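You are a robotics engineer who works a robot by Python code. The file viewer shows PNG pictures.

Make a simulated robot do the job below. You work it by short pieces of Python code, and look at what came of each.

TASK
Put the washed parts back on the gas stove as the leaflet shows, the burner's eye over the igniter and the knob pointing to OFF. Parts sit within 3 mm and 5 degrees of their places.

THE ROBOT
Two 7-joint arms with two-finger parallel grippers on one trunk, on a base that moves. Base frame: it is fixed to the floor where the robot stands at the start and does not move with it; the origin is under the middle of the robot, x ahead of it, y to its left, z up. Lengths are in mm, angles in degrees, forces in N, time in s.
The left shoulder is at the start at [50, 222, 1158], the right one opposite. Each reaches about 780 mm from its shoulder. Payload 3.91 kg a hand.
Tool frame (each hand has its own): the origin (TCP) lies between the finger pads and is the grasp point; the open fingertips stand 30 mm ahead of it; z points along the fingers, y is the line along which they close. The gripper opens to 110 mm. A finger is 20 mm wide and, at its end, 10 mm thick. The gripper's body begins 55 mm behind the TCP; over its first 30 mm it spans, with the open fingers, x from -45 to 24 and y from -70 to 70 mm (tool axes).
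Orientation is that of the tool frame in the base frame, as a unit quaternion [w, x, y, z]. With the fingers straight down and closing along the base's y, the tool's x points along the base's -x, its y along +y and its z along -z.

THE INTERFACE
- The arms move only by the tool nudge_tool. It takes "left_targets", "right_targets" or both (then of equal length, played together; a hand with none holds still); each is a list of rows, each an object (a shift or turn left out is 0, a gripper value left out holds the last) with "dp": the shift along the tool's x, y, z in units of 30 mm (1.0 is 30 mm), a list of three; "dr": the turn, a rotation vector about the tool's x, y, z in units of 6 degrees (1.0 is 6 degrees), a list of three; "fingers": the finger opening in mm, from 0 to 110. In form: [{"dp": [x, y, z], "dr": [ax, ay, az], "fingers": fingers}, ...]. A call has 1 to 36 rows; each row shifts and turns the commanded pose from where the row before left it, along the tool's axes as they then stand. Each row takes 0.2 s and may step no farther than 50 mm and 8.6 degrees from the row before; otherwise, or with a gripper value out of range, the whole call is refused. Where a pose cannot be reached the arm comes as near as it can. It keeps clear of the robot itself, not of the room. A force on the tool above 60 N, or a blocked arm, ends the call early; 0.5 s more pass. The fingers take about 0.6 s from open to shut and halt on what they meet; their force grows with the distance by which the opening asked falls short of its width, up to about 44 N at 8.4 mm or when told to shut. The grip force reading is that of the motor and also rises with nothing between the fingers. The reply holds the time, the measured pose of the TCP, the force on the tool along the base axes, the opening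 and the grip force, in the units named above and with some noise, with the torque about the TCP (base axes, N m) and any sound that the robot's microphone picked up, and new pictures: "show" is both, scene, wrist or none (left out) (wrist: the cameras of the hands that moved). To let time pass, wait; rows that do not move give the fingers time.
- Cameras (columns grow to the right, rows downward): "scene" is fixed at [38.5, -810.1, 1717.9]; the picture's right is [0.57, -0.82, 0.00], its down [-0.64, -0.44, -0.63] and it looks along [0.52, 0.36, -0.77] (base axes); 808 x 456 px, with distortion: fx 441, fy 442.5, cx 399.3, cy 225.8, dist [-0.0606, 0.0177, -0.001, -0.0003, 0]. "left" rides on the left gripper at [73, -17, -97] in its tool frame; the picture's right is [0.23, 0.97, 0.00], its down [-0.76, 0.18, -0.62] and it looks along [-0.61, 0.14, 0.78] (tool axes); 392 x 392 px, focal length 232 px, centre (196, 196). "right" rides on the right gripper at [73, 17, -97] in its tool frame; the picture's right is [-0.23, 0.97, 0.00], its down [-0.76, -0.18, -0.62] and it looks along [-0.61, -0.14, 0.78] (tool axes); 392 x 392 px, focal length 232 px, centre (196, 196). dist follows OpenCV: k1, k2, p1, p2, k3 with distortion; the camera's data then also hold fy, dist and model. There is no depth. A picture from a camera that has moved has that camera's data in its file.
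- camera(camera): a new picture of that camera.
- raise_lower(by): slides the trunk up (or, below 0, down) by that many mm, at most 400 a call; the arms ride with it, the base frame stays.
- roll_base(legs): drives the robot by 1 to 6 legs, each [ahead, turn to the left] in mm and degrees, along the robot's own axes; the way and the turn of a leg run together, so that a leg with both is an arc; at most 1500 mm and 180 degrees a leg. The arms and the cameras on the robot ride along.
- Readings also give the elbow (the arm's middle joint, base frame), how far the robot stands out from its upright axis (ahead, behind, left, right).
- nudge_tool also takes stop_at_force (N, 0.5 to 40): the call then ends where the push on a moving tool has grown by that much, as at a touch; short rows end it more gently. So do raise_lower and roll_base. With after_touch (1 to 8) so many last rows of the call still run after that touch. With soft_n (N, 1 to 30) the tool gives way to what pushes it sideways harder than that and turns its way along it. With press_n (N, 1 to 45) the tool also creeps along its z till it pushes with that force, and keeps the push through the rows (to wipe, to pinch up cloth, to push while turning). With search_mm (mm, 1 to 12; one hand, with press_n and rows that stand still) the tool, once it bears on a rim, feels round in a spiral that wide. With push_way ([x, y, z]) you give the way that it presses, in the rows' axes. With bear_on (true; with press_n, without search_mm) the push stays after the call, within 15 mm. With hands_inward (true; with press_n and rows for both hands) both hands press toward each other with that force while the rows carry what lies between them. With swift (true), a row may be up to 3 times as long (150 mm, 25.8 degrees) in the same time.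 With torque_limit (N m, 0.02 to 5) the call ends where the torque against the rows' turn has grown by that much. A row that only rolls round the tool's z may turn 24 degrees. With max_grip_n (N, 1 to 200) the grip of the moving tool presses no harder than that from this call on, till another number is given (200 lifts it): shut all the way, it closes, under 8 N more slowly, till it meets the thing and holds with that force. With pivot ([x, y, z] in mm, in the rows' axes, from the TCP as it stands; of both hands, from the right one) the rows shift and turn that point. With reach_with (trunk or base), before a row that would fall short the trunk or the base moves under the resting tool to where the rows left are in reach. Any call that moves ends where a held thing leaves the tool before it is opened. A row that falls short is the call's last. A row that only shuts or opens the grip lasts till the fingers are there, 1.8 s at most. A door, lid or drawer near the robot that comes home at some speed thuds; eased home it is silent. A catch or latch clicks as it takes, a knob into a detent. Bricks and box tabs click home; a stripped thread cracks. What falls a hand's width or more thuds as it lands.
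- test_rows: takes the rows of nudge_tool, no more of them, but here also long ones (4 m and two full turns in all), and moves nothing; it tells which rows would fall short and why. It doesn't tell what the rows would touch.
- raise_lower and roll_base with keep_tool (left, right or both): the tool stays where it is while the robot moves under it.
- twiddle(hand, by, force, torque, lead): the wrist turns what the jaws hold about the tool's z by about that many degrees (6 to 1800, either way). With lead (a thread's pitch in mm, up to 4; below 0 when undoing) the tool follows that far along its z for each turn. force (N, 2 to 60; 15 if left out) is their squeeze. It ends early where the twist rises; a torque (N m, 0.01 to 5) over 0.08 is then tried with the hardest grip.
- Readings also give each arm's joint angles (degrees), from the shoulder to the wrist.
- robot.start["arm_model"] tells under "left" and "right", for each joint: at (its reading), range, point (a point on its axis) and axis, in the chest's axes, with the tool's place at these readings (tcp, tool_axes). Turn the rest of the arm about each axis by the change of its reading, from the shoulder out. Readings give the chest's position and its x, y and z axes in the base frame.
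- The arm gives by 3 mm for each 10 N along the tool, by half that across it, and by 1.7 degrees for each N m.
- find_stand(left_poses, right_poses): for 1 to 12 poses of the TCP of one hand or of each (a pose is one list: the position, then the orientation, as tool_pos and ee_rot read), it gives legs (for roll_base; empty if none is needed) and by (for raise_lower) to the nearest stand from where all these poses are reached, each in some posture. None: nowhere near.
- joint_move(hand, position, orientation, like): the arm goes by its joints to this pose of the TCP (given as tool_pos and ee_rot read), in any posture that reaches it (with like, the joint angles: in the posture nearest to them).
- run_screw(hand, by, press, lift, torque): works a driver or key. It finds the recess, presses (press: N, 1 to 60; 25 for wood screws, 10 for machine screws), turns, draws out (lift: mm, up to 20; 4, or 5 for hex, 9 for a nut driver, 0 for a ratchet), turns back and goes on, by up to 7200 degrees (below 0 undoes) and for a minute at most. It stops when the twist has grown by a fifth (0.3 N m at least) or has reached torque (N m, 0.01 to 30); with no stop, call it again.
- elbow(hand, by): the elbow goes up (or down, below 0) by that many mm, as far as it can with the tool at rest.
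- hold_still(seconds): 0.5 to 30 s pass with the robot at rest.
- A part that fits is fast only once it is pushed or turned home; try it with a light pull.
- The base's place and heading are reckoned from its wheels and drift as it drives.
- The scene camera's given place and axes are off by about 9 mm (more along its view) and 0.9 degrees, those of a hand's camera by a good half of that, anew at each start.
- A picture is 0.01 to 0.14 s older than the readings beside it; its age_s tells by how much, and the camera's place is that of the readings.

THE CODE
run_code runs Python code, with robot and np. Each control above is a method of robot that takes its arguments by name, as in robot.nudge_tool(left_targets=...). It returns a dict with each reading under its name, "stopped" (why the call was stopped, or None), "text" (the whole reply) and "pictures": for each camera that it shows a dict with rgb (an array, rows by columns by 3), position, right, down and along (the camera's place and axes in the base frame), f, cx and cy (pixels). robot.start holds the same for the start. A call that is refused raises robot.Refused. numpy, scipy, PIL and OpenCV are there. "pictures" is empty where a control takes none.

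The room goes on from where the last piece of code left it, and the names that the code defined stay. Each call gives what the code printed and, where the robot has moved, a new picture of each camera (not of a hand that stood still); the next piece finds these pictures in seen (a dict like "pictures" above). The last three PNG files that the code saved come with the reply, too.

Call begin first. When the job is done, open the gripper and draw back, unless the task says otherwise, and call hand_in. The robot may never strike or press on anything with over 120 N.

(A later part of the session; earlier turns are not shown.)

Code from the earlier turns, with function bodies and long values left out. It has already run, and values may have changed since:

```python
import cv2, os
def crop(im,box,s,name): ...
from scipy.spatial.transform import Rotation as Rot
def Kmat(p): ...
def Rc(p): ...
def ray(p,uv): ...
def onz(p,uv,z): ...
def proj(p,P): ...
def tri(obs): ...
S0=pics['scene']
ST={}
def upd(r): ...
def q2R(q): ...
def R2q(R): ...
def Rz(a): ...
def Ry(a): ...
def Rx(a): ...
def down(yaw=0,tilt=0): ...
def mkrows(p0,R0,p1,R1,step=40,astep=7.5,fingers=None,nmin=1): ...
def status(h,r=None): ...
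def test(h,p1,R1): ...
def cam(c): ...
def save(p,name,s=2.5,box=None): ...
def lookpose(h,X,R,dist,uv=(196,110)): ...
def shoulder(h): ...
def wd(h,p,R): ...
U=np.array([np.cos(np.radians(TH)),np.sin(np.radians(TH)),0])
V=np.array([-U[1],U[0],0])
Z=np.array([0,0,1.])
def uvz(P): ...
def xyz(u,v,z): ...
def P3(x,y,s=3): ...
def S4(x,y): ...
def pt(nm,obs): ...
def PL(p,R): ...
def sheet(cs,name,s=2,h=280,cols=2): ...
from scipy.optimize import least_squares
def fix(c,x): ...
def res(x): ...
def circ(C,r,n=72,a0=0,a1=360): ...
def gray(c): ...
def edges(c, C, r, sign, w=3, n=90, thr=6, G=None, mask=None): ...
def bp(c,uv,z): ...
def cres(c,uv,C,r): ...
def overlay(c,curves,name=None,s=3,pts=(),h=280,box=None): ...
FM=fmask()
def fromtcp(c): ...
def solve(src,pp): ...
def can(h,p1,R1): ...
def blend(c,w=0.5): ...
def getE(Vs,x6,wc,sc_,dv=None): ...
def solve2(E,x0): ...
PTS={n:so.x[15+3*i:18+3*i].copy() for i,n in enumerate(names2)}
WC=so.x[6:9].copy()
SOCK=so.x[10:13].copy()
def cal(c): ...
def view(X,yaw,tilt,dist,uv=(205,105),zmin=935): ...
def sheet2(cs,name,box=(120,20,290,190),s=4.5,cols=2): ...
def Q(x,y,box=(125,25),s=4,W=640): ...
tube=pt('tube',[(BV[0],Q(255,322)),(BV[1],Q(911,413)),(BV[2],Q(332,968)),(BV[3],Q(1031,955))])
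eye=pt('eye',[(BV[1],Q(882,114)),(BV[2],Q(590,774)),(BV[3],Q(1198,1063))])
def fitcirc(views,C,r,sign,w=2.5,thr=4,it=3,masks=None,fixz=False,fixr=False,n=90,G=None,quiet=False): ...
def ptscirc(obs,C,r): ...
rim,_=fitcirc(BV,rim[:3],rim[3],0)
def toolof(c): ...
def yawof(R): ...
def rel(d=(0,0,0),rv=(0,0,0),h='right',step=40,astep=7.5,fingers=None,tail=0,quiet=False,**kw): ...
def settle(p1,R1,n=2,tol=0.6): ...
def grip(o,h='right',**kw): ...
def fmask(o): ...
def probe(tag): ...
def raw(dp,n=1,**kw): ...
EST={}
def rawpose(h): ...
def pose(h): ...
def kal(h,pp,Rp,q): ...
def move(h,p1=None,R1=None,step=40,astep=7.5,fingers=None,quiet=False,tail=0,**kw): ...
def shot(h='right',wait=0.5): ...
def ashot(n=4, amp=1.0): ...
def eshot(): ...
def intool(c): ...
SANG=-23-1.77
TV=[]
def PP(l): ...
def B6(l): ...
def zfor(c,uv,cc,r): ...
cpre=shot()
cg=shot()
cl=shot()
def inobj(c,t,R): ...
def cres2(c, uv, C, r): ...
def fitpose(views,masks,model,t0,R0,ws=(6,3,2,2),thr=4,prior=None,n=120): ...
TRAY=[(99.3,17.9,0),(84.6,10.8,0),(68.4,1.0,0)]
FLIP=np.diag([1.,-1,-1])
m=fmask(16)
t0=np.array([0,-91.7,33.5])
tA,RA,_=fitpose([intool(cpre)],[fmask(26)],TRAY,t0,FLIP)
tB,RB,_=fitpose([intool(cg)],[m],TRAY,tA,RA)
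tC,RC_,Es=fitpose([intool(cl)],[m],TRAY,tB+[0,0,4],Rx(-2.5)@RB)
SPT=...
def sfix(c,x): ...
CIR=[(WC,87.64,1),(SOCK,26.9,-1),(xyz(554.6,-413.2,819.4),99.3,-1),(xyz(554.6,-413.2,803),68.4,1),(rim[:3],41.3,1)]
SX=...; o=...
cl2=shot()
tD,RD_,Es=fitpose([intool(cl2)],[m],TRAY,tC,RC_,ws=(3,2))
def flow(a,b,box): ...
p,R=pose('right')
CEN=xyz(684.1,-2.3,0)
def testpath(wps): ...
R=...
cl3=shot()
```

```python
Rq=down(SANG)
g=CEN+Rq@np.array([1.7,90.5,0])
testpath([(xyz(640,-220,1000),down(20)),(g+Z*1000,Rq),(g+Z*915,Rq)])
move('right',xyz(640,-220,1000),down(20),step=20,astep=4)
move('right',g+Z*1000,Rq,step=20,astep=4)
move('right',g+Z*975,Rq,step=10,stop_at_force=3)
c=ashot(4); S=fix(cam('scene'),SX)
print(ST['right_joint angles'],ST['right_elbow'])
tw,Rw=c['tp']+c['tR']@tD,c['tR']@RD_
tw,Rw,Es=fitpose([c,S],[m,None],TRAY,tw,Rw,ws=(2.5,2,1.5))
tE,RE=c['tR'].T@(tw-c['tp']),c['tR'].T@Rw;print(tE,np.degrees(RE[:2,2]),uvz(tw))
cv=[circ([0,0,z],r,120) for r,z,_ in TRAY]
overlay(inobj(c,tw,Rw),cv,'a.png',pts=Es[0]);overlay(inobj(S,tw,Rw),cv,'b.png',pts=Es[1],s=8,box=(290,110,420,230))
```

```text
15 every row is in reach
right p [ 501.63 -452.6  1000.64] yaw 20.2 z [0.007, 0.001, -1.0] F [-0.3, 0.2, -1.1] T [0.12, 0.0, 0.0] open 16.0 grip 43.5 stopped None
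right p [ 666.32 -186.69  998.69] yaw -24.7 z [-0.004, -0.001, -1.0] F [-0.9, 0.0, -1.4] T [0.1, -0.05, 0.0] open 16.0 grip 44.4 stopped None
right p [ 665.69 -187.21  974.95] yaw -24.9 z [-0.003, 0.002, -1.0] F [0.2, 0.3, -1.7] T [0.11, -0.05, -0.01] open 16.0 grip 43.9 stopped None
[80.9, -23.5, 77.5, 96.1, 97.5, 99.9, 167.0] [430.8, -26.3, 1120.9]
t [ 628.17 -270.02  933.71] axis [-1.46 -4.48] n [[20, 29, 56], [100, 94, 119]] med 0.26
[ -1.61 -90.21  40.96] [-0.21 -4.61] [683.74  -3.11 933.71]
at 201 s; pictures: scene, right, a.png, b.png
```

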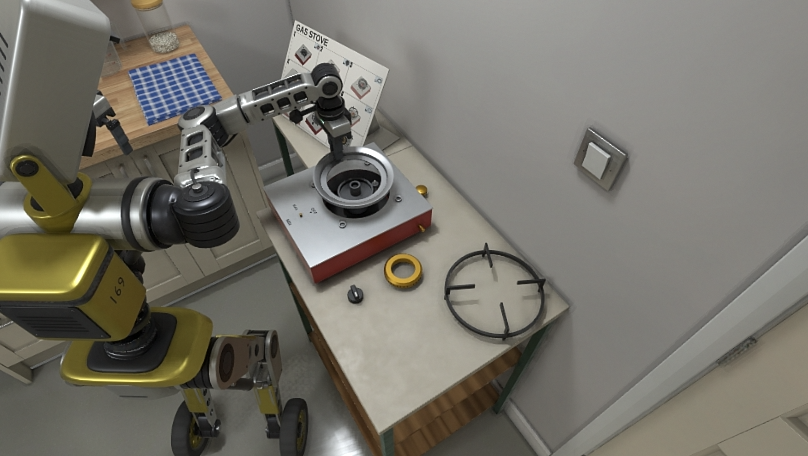

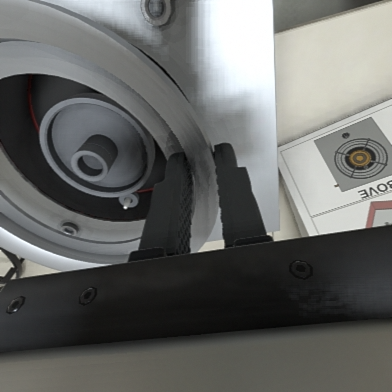

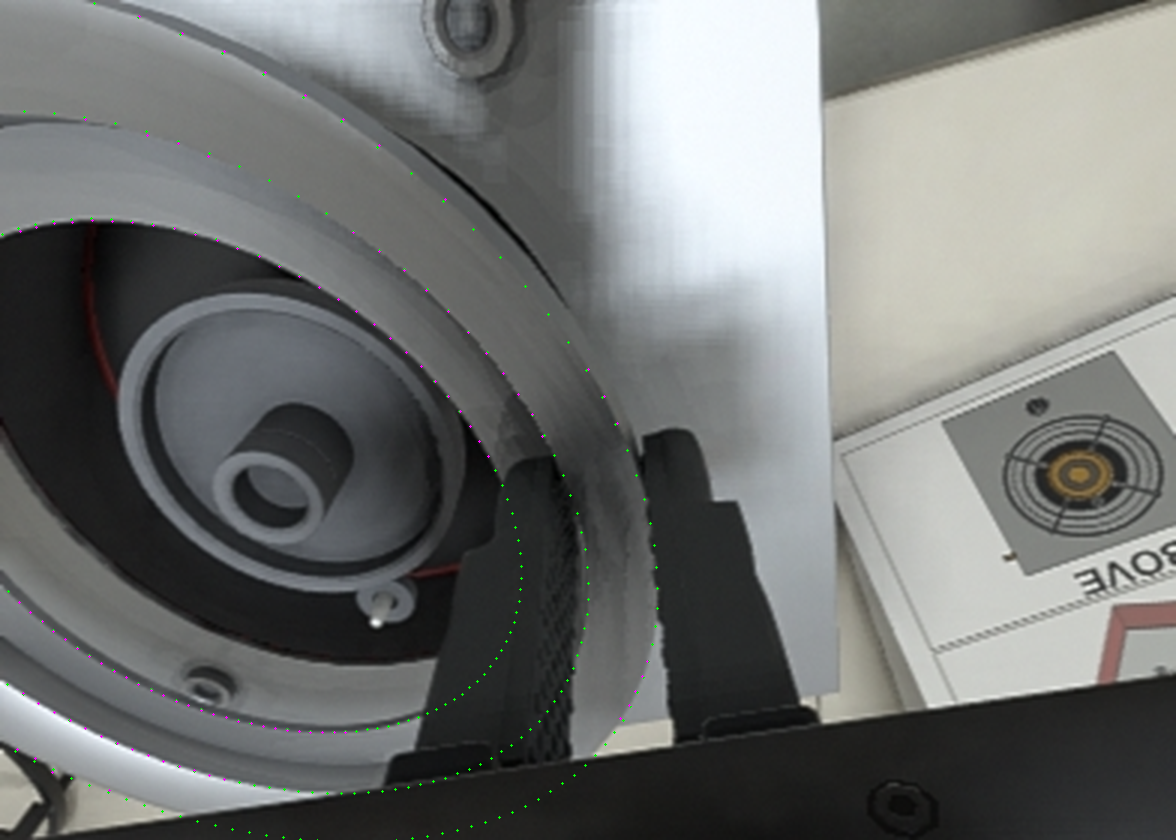

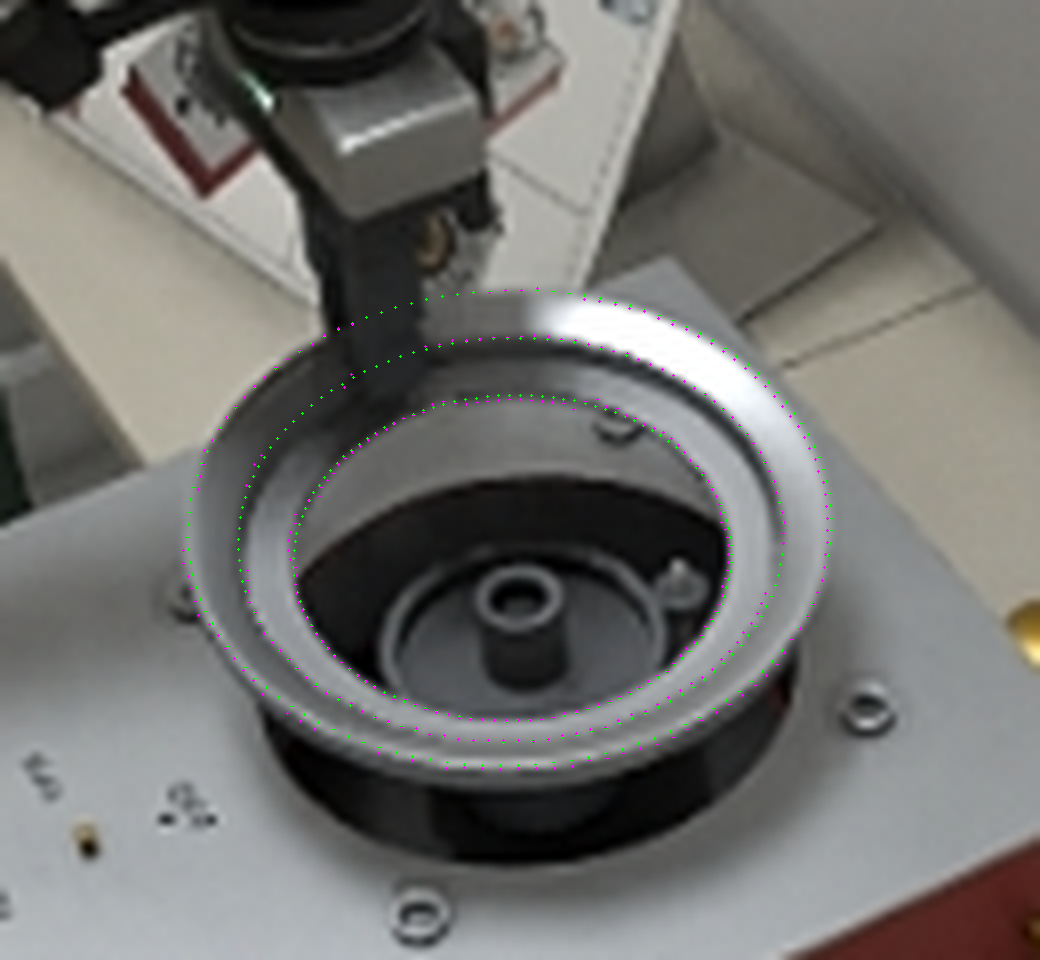

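```python
def alignR(a,b):
    a=a/np.linalg.norm(a);b=b/np.linalg.norm(b);v=np.cross(a,b);s=np.linalg.norm(v)
    return Rot.from_rotvec(v/(s+1e-12)*np.arctan2(s,a@b)).as_matrix()
def toolfor(tobj,Robj,Pw,axis=Z):
    p,R=pose('right'); R2=alignR(R@Robj[:,2],axis)@R; return np.array(Pw)-R2@tobj,R2
ax=Z-V*np.radians(0.6)
p1,R1=toolfor(tE,RE,CEN+Z*925,ax); p2,_=toolfor(tE,RE,CEN+Z*896,ax); p3,_=toolfor(tE,RE,CEN+Z*876,ax)
testpath([(p1,R1),(p2,R1),(p3,R1)])
move('right',p1,R1,step=8,astep=2,stop_at_force=3)
move('right',p2,R1,step=6,stop_at_force=3)
c=ashot(4); S=fix(cam('scene'),SX)
print(ST['right_joint angles'],ST['right_elbow'])
tw,Rw=c['tp']+c['tR']@tE,c['tR']@RE
tw,Rw,Es=fitpose([c,S],[m,None],TRAY,tw,Rw,ws=(2.5,2,1.5))
tE,RE=c['tR'].T@(tw-c['tp']),c['tR'].T@Rw;print(tE,np.degrees(RE[:2,2]),uvz(tw))
b,_=fitcirc([c],[CEN[0],CEN[1],914],9.6,1,masks=m,fixz=True); b2,_=fitcirc([c],[CEN[0],CEN[1],894.5],41.3,1,masks=m,fixz=True)
overlay(inobj(c,tw,Rw),cv,'a.png',pts=Es[0]);overlay(inobj(S,tw,Rw),cv,'b.png',pts=Es[1],s=8,box=(290,120,420,240))
```

```text
3 every row is in reach
right p [ 666.7  -184.63  959.35] yaw -25.2 z [-0.026, -0.065, -0.998] F [0.2, -0.6, -1.3] T [0.06, -0.06, -0.03] open 16.0 grip 43.5 stopped None
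right p [ 666.81 -184.56  930.66] yaw -25.2 z [-0.026, -0.065, -0.998] F [0.5, 0.8, -0.8] T [0.08, -0.06, -0.01] open 16.0 grip 43.6 stopped None
[71.1, -23.4, 73.1, 93.4, 103.2, 98.7, 171.6] [421.6, -32.6, 1078.3]
t [ 629.54 -269.53  896.53] axis [-0.54 -0.6 ] n [[7, 32, 57], [96, 94, 120]] med 0.14
[ -1.84 -90.32  41.37] [-0.28 -4.63] [684.8   -2.12 896.53]
circle [683.78  -0.18 914.  ] r 9.30 n [90] med res 0.07
circle [683.3    0.04 894.5 ] r 40.57 n [55] med res 0.15
at 205 s; pictures: scene, right, a.png, b.png
```

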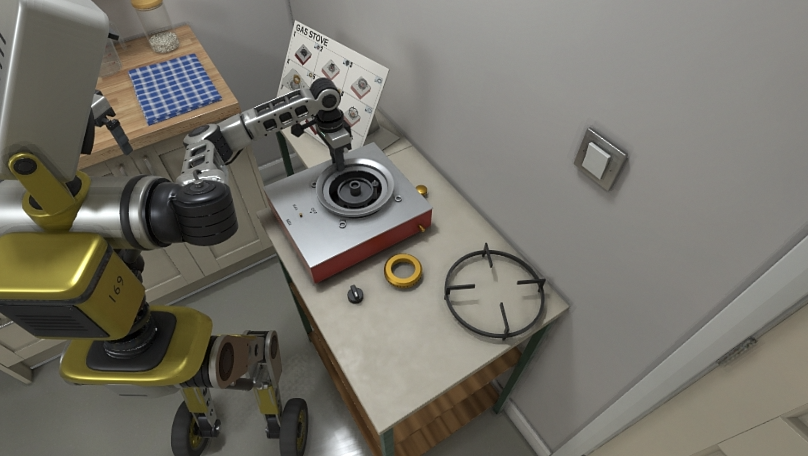

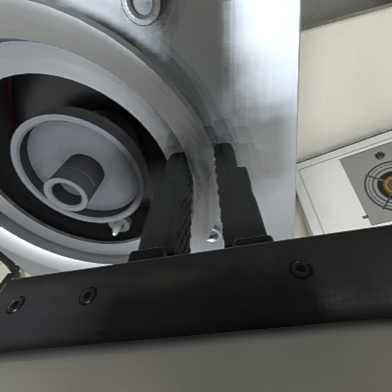

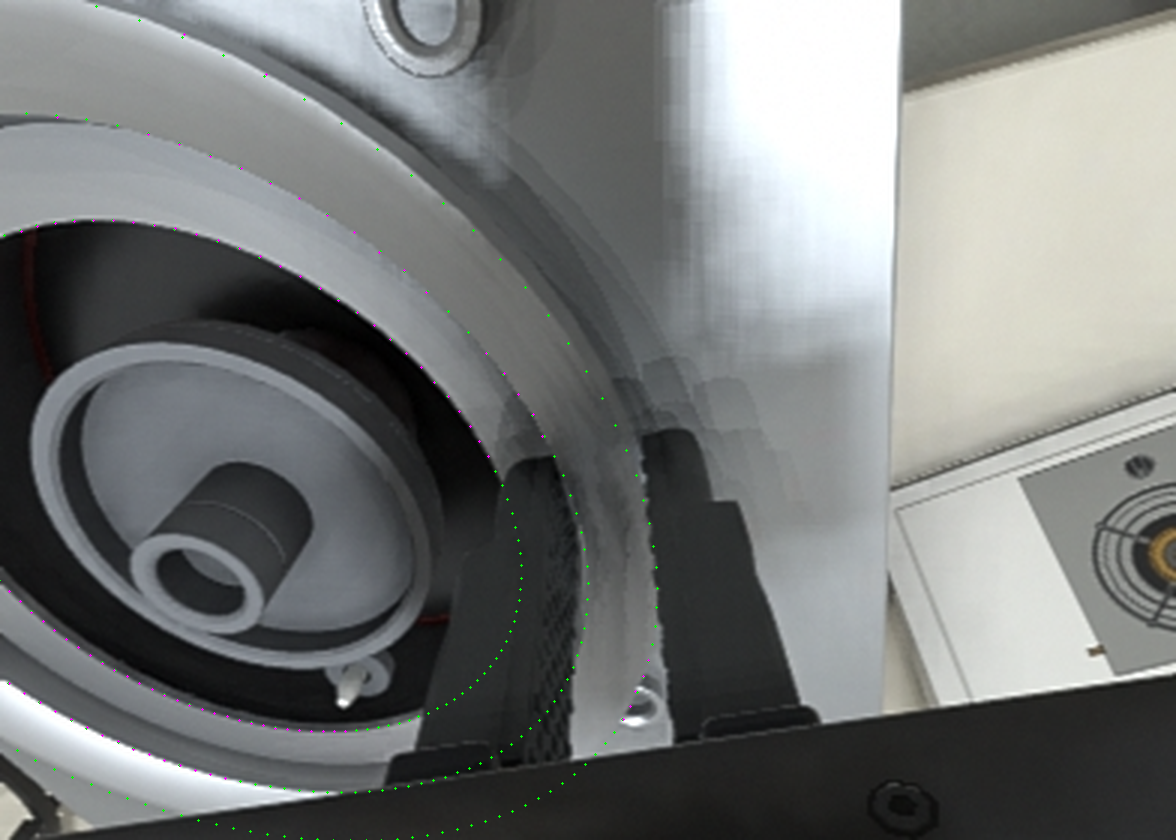

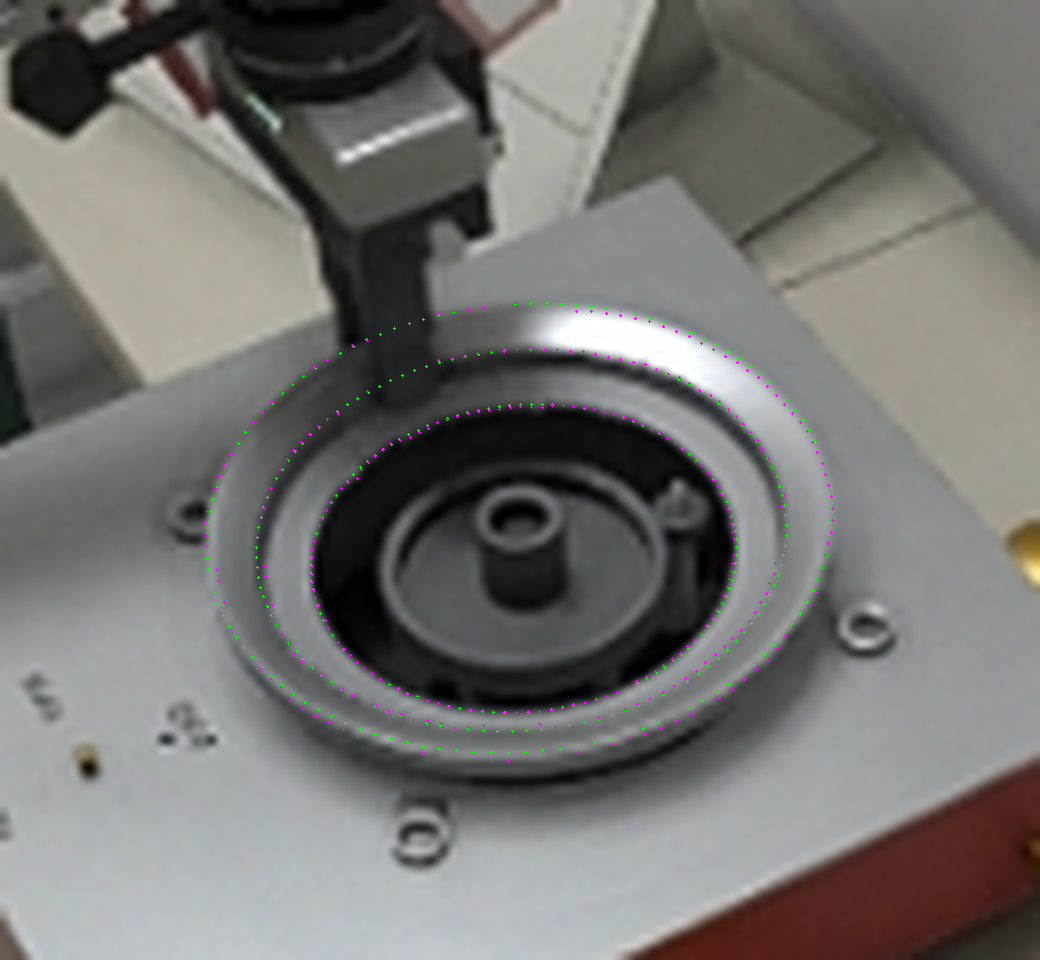

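```python
def trayfit(tag=''):
    global tw,Rw,S,c
    c=eshot(); S=fix(cam('scene'),SX)
    tw,Rw,Es=fitpose([c,S],[m,None],TRAY,c['tp']+c['tR']@tE,c['tR']@RE,ws=(3,2,1.5))
    print(tag,'uvz',uvz(tw),'in hand',c['tR'].T@(tw-c['tp']),np.degrees((c['tR'].T@Rw)[:2,2]))
rel(-U*0.3-Z*8,step=2,stop_at_force=3)
for i in range(3):
    r=rel(-Z*2.7,step=1,stop_at_force=3)
    h=upd(robot.hold_still(seconds=0.8)); print(h['right_mean force'],h['right_ft_torque'])
    trayfit()
    if r['stopped'] or h['right_mean force'][2]>0.5: break
overlay(inobj(c,tw,Rw),cv,'a.png');save(S,'b.png',8,(290,130,420,250))
```

```text
right p [ 667.01 -184.64  923.77] yaw -25.3 z [-0.02, -0.065, -0.998] F [-0.4, 1.0, -0.9] T [0.1, -0.08, -0.02] open 16.0 grip 43.8 stopped None
right p [ 667.06 -184.67  921.14] yaw -25.3 z [-0.02, -0.065, -0.998] F [-0.1, 0.1, -0.7] T [0.12, -0.07, 0.01] open 16.0 grip 44.4 stopped None
[-0.21, 0.06, -1.24] [0.11, 0.01, -0.02]
t [ 629.3  -269.71  885.73] axis [-0.71 -0.58] n [[11, 32, 57], [96, 96, 120]] med 0.17
 uvz [684.66  -2.38 885.73] in hand [ -1.78 -90.42  41.62] [-0.14 -4.69]
right p [ 667.03 -184.72  918.36] yaw -25.3 z [-0.021, -0.065, -0.998] F [0.6, 0.3, -1.8] T [0.07, -0.06, -0.01] open 16.0 grip 43.8 stopped None
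[-0.02, 0.2, -1.57] [0.09, -0.05, -0.01]
t [ 628.77 -269.26  883.69] axis [-0.4  -0.87] n [[13, 29, 50], [101, 96, 120]] med 0.23
 uvz [683.99  -2.17 883.69] in hand [ -1.13 -90.2   40.91] [-0.51 -4.85]
right p [ 667.03 -184.67  915.78] yaw -25.3 z [-0.022, -0.066, -0.998] F [0.2, 0.1, 2.6] T [0.11, -0.01, -0.04] open 16.0 grip 43.7 stopped None
[-0.29, 0.06, 1.6] [0.14, -0.02, -0.01]
t [ 628.85 -269.    881.31] axis [-0.35 -0.99] n [[18, 29, 46], [104, 96, 120]] med 0.24
 uvz [683.96  -1.9  881.31] in hand [ -1.13 -89.97  40.76] [-0.57 -4.98]
at 213 s; pictures: scene, right, a.png, b.png
```

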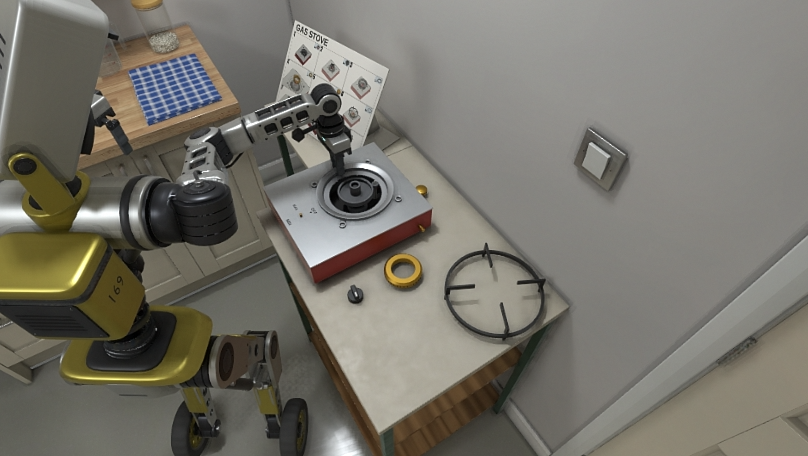

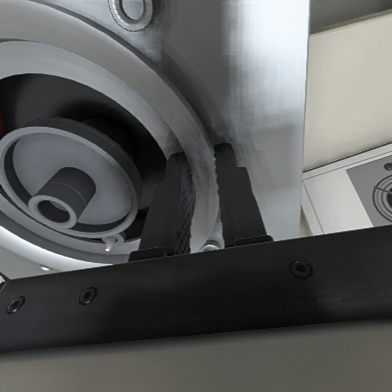

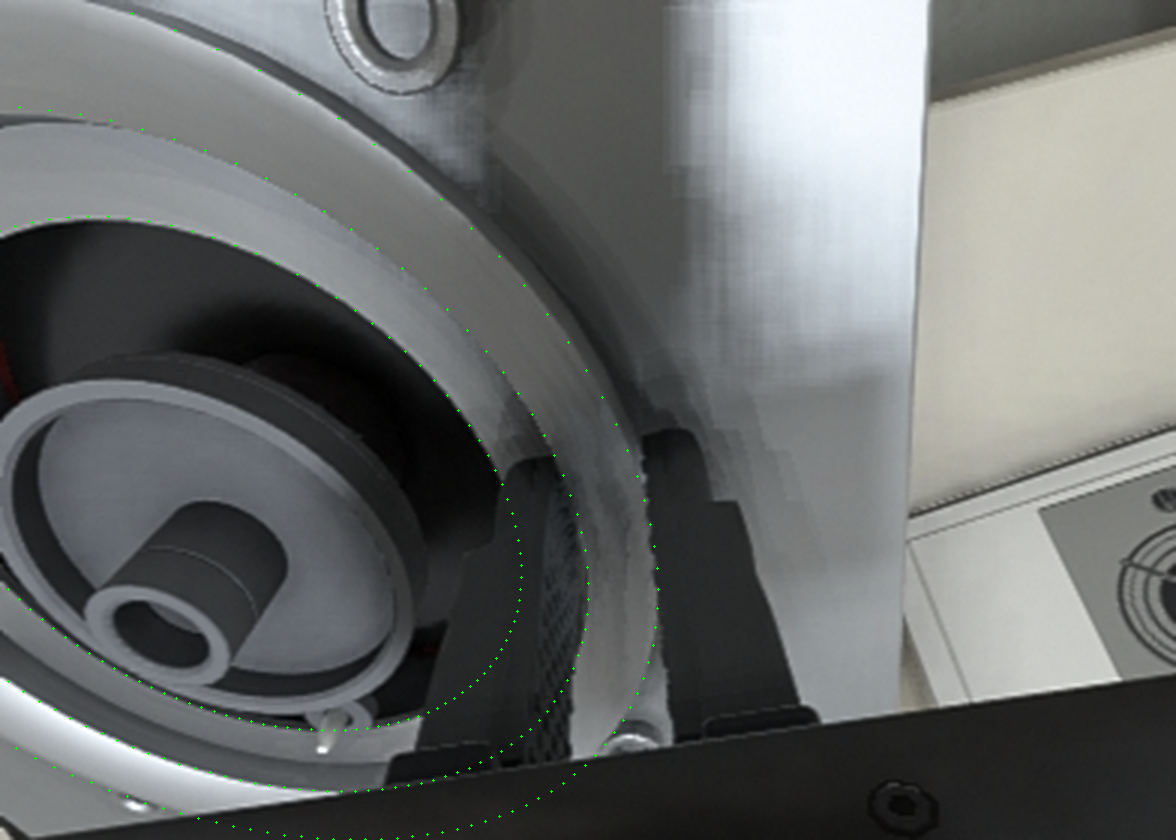

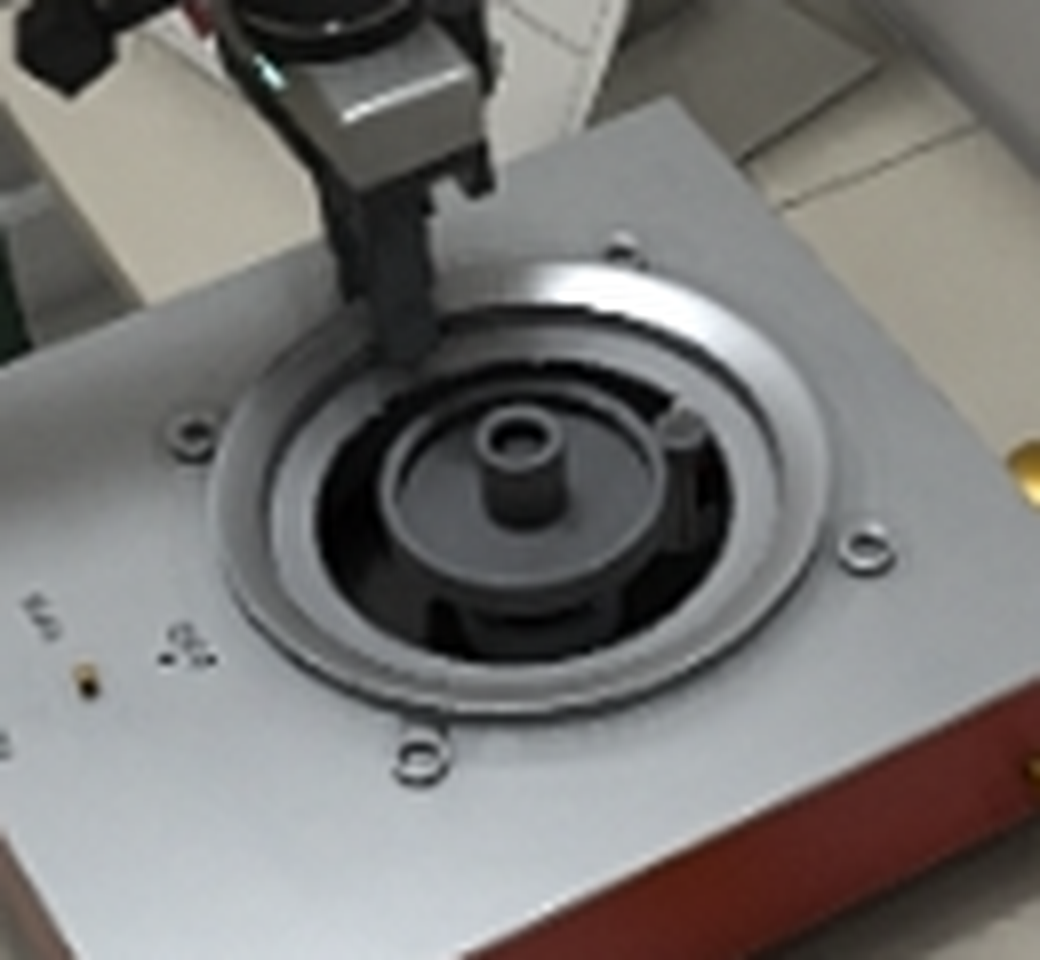

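```python
raw([0,0,0.8])
r=upd(robot.nudge_tool(right_targets=[{'fingers':12},{'fingers':14},{'fingers':16},{'fingers':18},{'fingers':20},{'fingers':22},{'fingers':25},{'dp':[0,0,0]},{'dp':[0,0,0]}]));print(r['text'][-300:]);status('right')
EST.pop('right',None)
rel(Z*35+V*1.5,step=6)
rel(Z*30)
p,R=pose('right')
move('right',CEN+Z*1040,down(30),fingers=110)
c=ashot(4);S=fix(cam('scene'),SX)
tw,Rw,Es=fitpose([c,S],[FM,None],TRAY,CEN+Z*877,np.eye(3),ws=(3,2,1.5));print(uvz(tw))
overlay(inobj(c,tw,Rw),cv,'a.png');save(S,'b.png',8,(290,130,420,250))
```

```text
allow a turn about the tool's z of: [0.0, -350.0]
trunk travel left (down, up): [-405.0, 77.0]
robot x, y, heading: [89.9, -108.3, 32.8]
stands out: [507.0, 293.0, 460.0, 429.0]
chest position: [90.9, -104.1, 1164.3]
chest axes: [[0.8399, 0.5427, 0.0001], [-0.5427, 0.8399, 0.0], [-0.0001, 0.0, 1.0]]
right p [ 667.03 -184.67  915.78] yaw -25.3 z [-0.022, -0.066, -0.998] F [0.1, -0.3, 0.7] T [0.02, 0.0, 0.0] open 24.9 grip 0.1 stopped None
right p [ 667.2  -182.36  950.91] yaw -25.2 z [-0.024, -0.07, -0.997] F [0.1, 0.7, 0.5] T [-0.02, -0.04, 0.02] open 25.2 grip 0.0 stopped None
right p [ 666.93 -183.86  980.86] yaw -25.2 z [-0.023, -0.07, -0.997] F [-0.3, 0.0, 0.4] T [0.02, 0.03, 0.0] open 25.2 grip 0.1 stopped None
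right p [ 629.14 -268.81 1039.57] yaw 30.1 z [-0.002, 0.001, -1.0] F [0.1, -0.8, -0.2] T [0.01, 0.0, -0.01] open 109.9 grip 0.0 stopped None
t [ 628.8  -268.29  875.91] axis [-0.07 -0.58] n [[86, 104, 117], [119, 99, 116]] med 0.19
[683.64  -1.27 875.91]
at 223 s; pictures: scene, right, a.png, b.png
```

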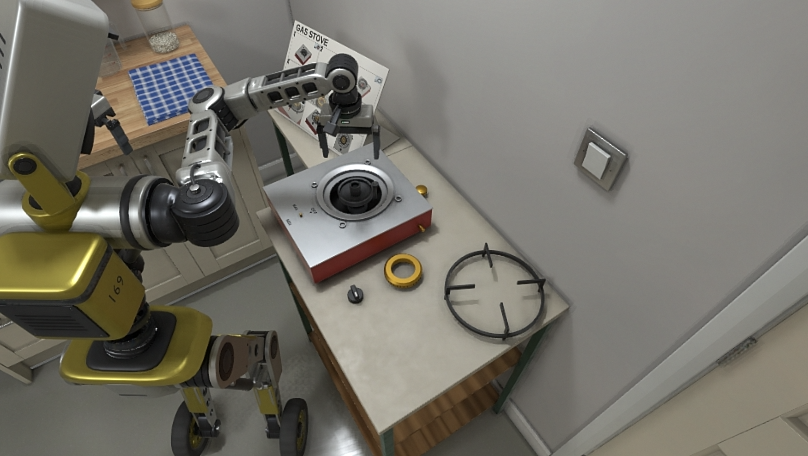

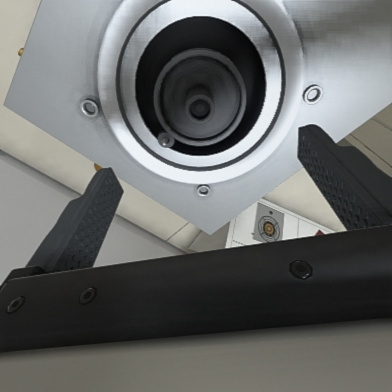

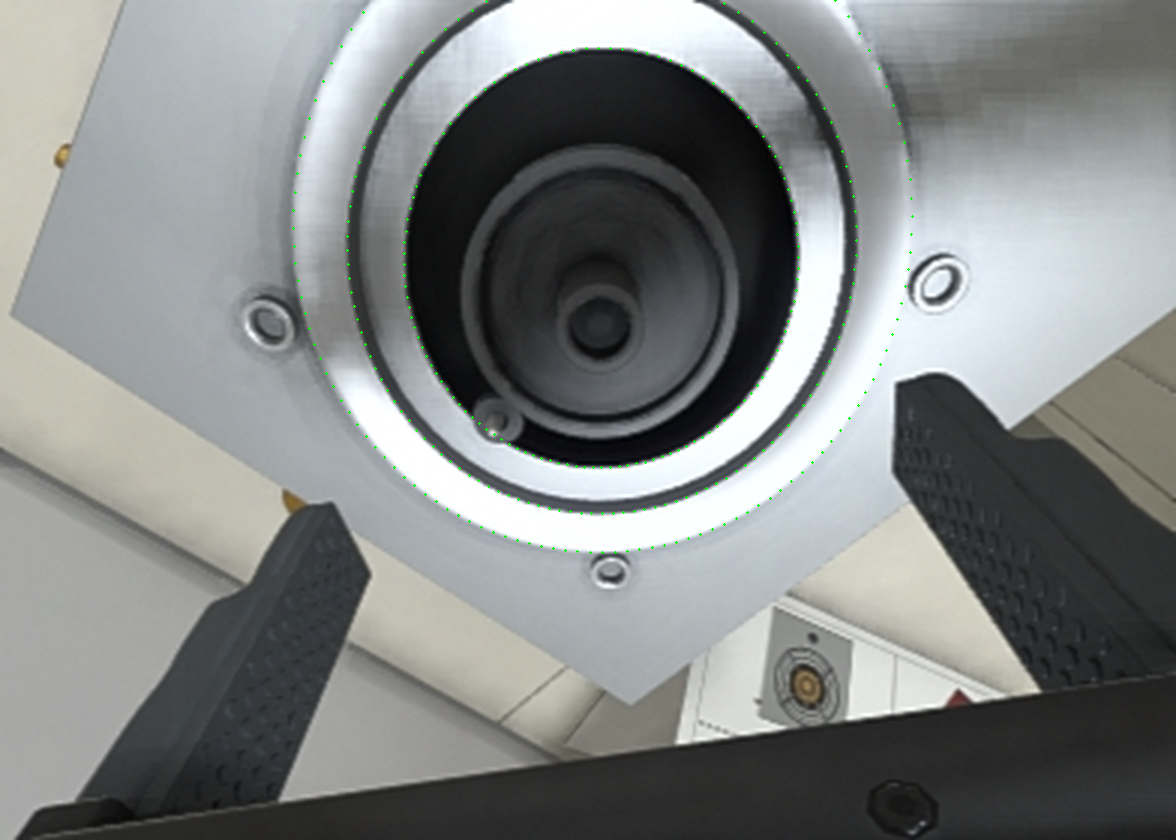

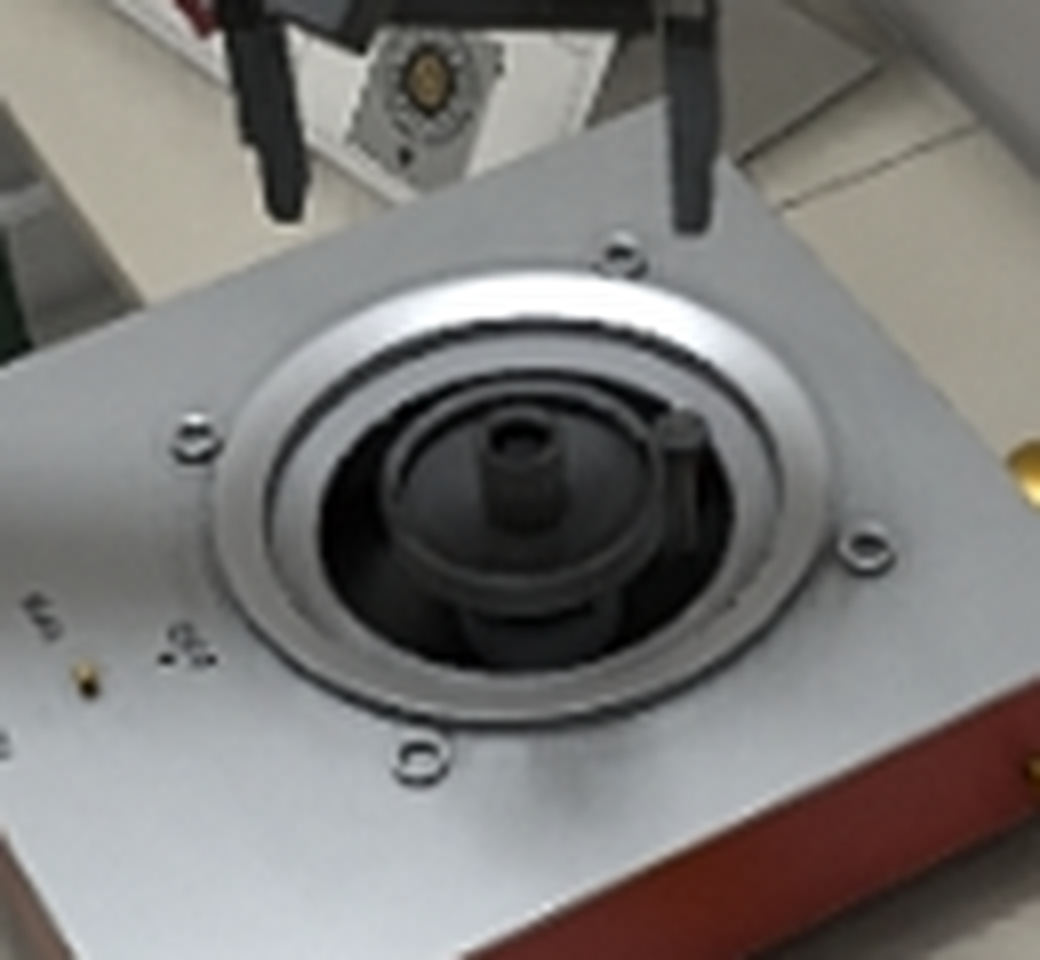

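```python
G0=xyz(678,-232,820)
GV=[]
for a in ((G0,65,0,250),(G0,65,-30,250),(G0,130,0,250)):
    v_=view(*a,zmin=905)
    if v_ is not None: GV.append(v_); print(ST['right_joint angles'],ST['right_elbow'])
sheet2(GV,'a.png',box=(125,25,285,185),s=4)
save(TV[2],'b.png',14,(195,115,265,155))
```

```text
right p [ 537.65 -484.05  965.97] yaw 65.2 z [0.002, -0.003, -1.0] F [-0.5, -0.1, 0.9] T [-0.01, -0.01, -0.01] open 109.9 grip 0.1 stopped None
[86.2, 15.6, 88.7, 112.4, 92.6, 93.2, 19.8] [542.8, -193.5, 1138.4]
right p [ 503.86 -546.12  944.4 ] yaw 65.0 z [0.213, 0.456, -0.864] F [1.1, 0.4, -0.9] T [0.0, -0.01, -0.01] open 109.9 grip 0.0 stopped None
[106.3, 49.0, 97.5, 94.1, 83.9, 99.5, 7.0] [527.9, -368.6, 1206.0]
right p [ 538.2  -480.14  966.22] yaw 129.9 z [-0.005, -0.002, -1.0] F [-0.5, -0.1, -0.5] T [-0.02, -0.02, -0.01] open 109.9 grip 0.0 stopped None
[99.9, 15.7, 94.5, 112.2, 83.5, 79.7, -43.9] [538.6, -194.4, 1203.4]
at 230 s; pictures: scene, right, a.png, b.png
```

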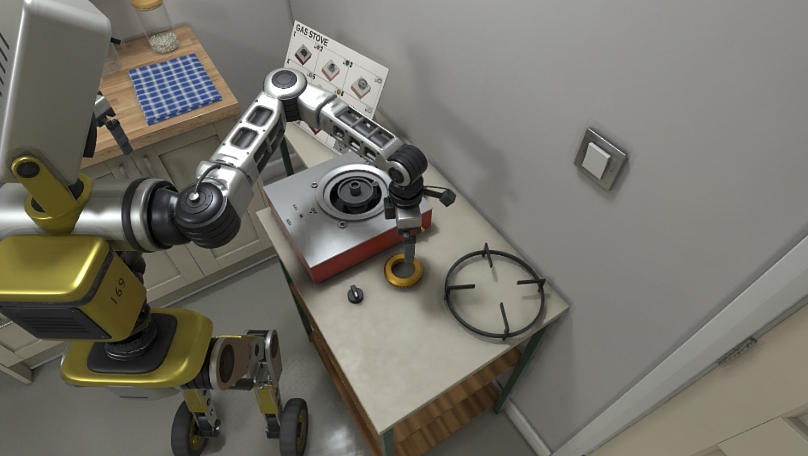

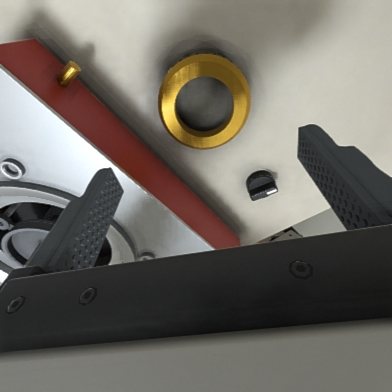

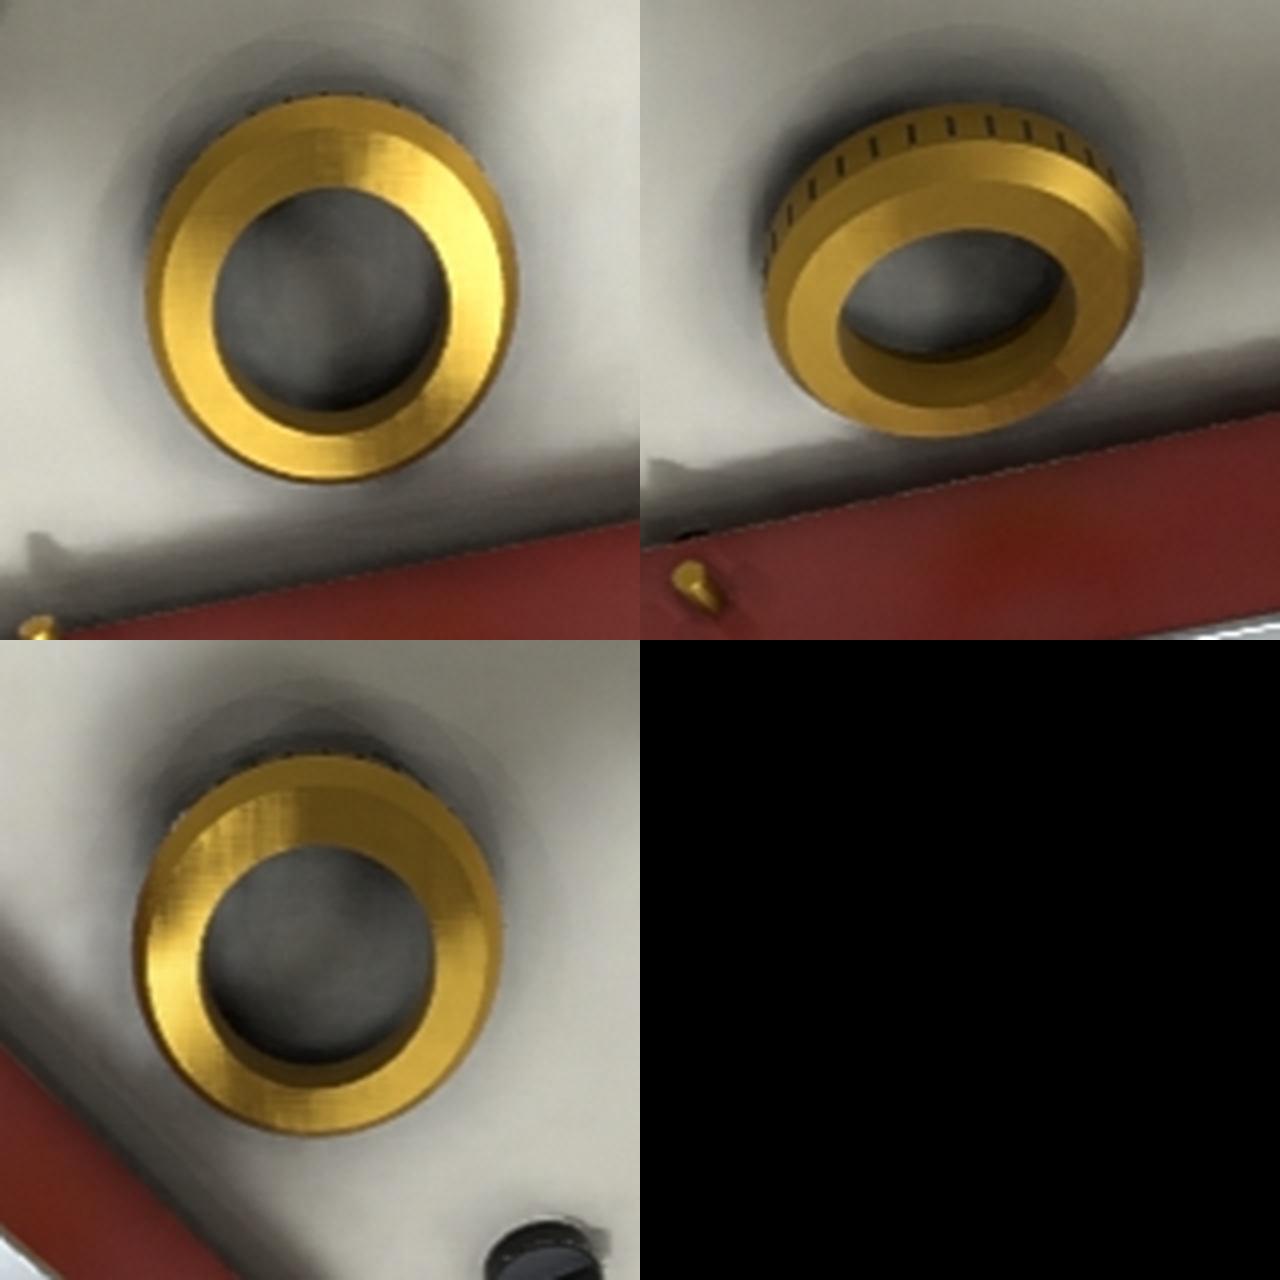

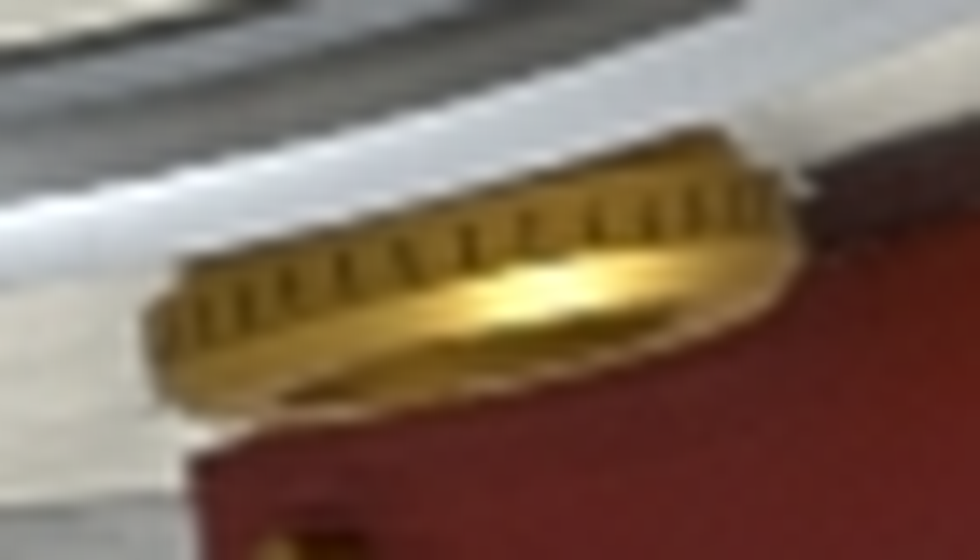

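```python
gi=ptscirc([(GV[0],[Q(213,315),Q(451,305),Q(332,187),Q(330,435)]),(GV[1],[Q(838,335),Q(1077,295),Q(970,228),Q(945,408)]),(GV[2],[Q(200,970),Q(436,960),Q(320,843),Q(318,1088)])],G0,28)
gt=ptscirc([(GV[0],[Q(161,310),Q(505,295),Q(332,129),Q(330,476)]),(GV[1],[Q(786,325),Q(970,180),Q(940,437)]),(GV[2],[Q(146,960),Q(488,950),Q(320,786),Q(318,1129)])],G0,41)
go=ptscirc([(GV[0],[Q(144,295),Q(519,280),Q(332,96),Q(330,485)]),(GV[1],[Q(764,310),Q(1143,260),Q(970,139)]),(GV[2],[Q(131,950),Q(504,935),Q(320,754),Q(318,1137)])],G0,45)
yel=lambda c:(c['rgb'][...,0].astype(float)-c['rgb'][...,2])
gi2,_=fitcirc(GV,gi[:3],gi[3],1,w=1.5)
print('wall bottom',zfor(GV[1],[Q(970,103)],gi[:2],go[3]),'inner bottom',zfor(GV[1],[Q(945,362),Q(945,353)],gi[:2],gi[3]))
def C14(x,y): return ((x+.5)/14-.5+195,(y+.5)/14-.5+115)
for q in (C14(180,268),C14(712,132),C14(145,320),C14(790,195)):
    v=ray(TV[2],q);o=TV[2]['position'];k=((gi[:2]-o[:2])@v[:2])/(v[:2]@v[:2]);P=o+v*k;print(np.linalg.norm(P[:2]-gi[:2]).round(1),P[2].round(1))
```

```text
manual [ 676.97 -231.88  824.61] 29.478588670249305 0.9964130738149861
manual [ 677.12 -231.57  824.74] 41.696578023947424 0.9738032361222805
manual [ 677.12 -231.89  819.62] 46.64485951513409 0.7176135109839065
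circle [ 676.81 -231.33  824.38] r 29.59 n [48, 90, 83] med res 0.12
wall bottom [808.8] inner bottom [808.7, 805.5]
40.1 802.2
36.9 799.5
46.4 808.5
46.0 810.5
at 230 s; pictures: none, as the robot has not moved
```

```python
GC=xyz(677.0,-231.6,0); Rg=down(65.2)
RING=[(29.5,23,1),(46.4,18.1,0)]
move('right',GC+Z*930,Rg)
move('right',GC+Z*885,Rg,step=15,stop_at_force=4)
c=ashot(4)
a,_=fitcirc([c],GC+Z*824.5,29.5,1,fixz=True,G=yel); b,_=fitcirc([c],GC+Z*819.6,46.5,-1,fixz=True,G=yel)
overlay(c,[circ(y[:3],y[3],60) for y in (a,b)],'a.png'); print(c['tp']-GC,ST['right_elbow'])
```

```text
right p [ 533.68 -476.31  930.  ] yaw 65.1 z [0.002, -0.001, -1.0] F [-0.2, 0.0, 0.8] T [-0.02, -0.01, -0.01] open 109.9 grip 0.1 stopped None
right p [ 532.94 -477.86  884.7 ] yaw 65.2 z [0.001, -0.001, -1.0] F [0.4, -0.7, -0.9] T [0.0, 0.01, -0.02] open 109.9 grip 0.0 stopped None
circle [ 676.65 -232.12  824.5 ] r 29.48 n [90] med res 0.11
circle [ 676.55 -232.79  819.6 ] r 45.99 n [87] med res 0.16
[ -0.88  -1.28 884.88] [545.1, -203.4, 1160.2]
at 237 s; pictures: scene, right, a.png
```

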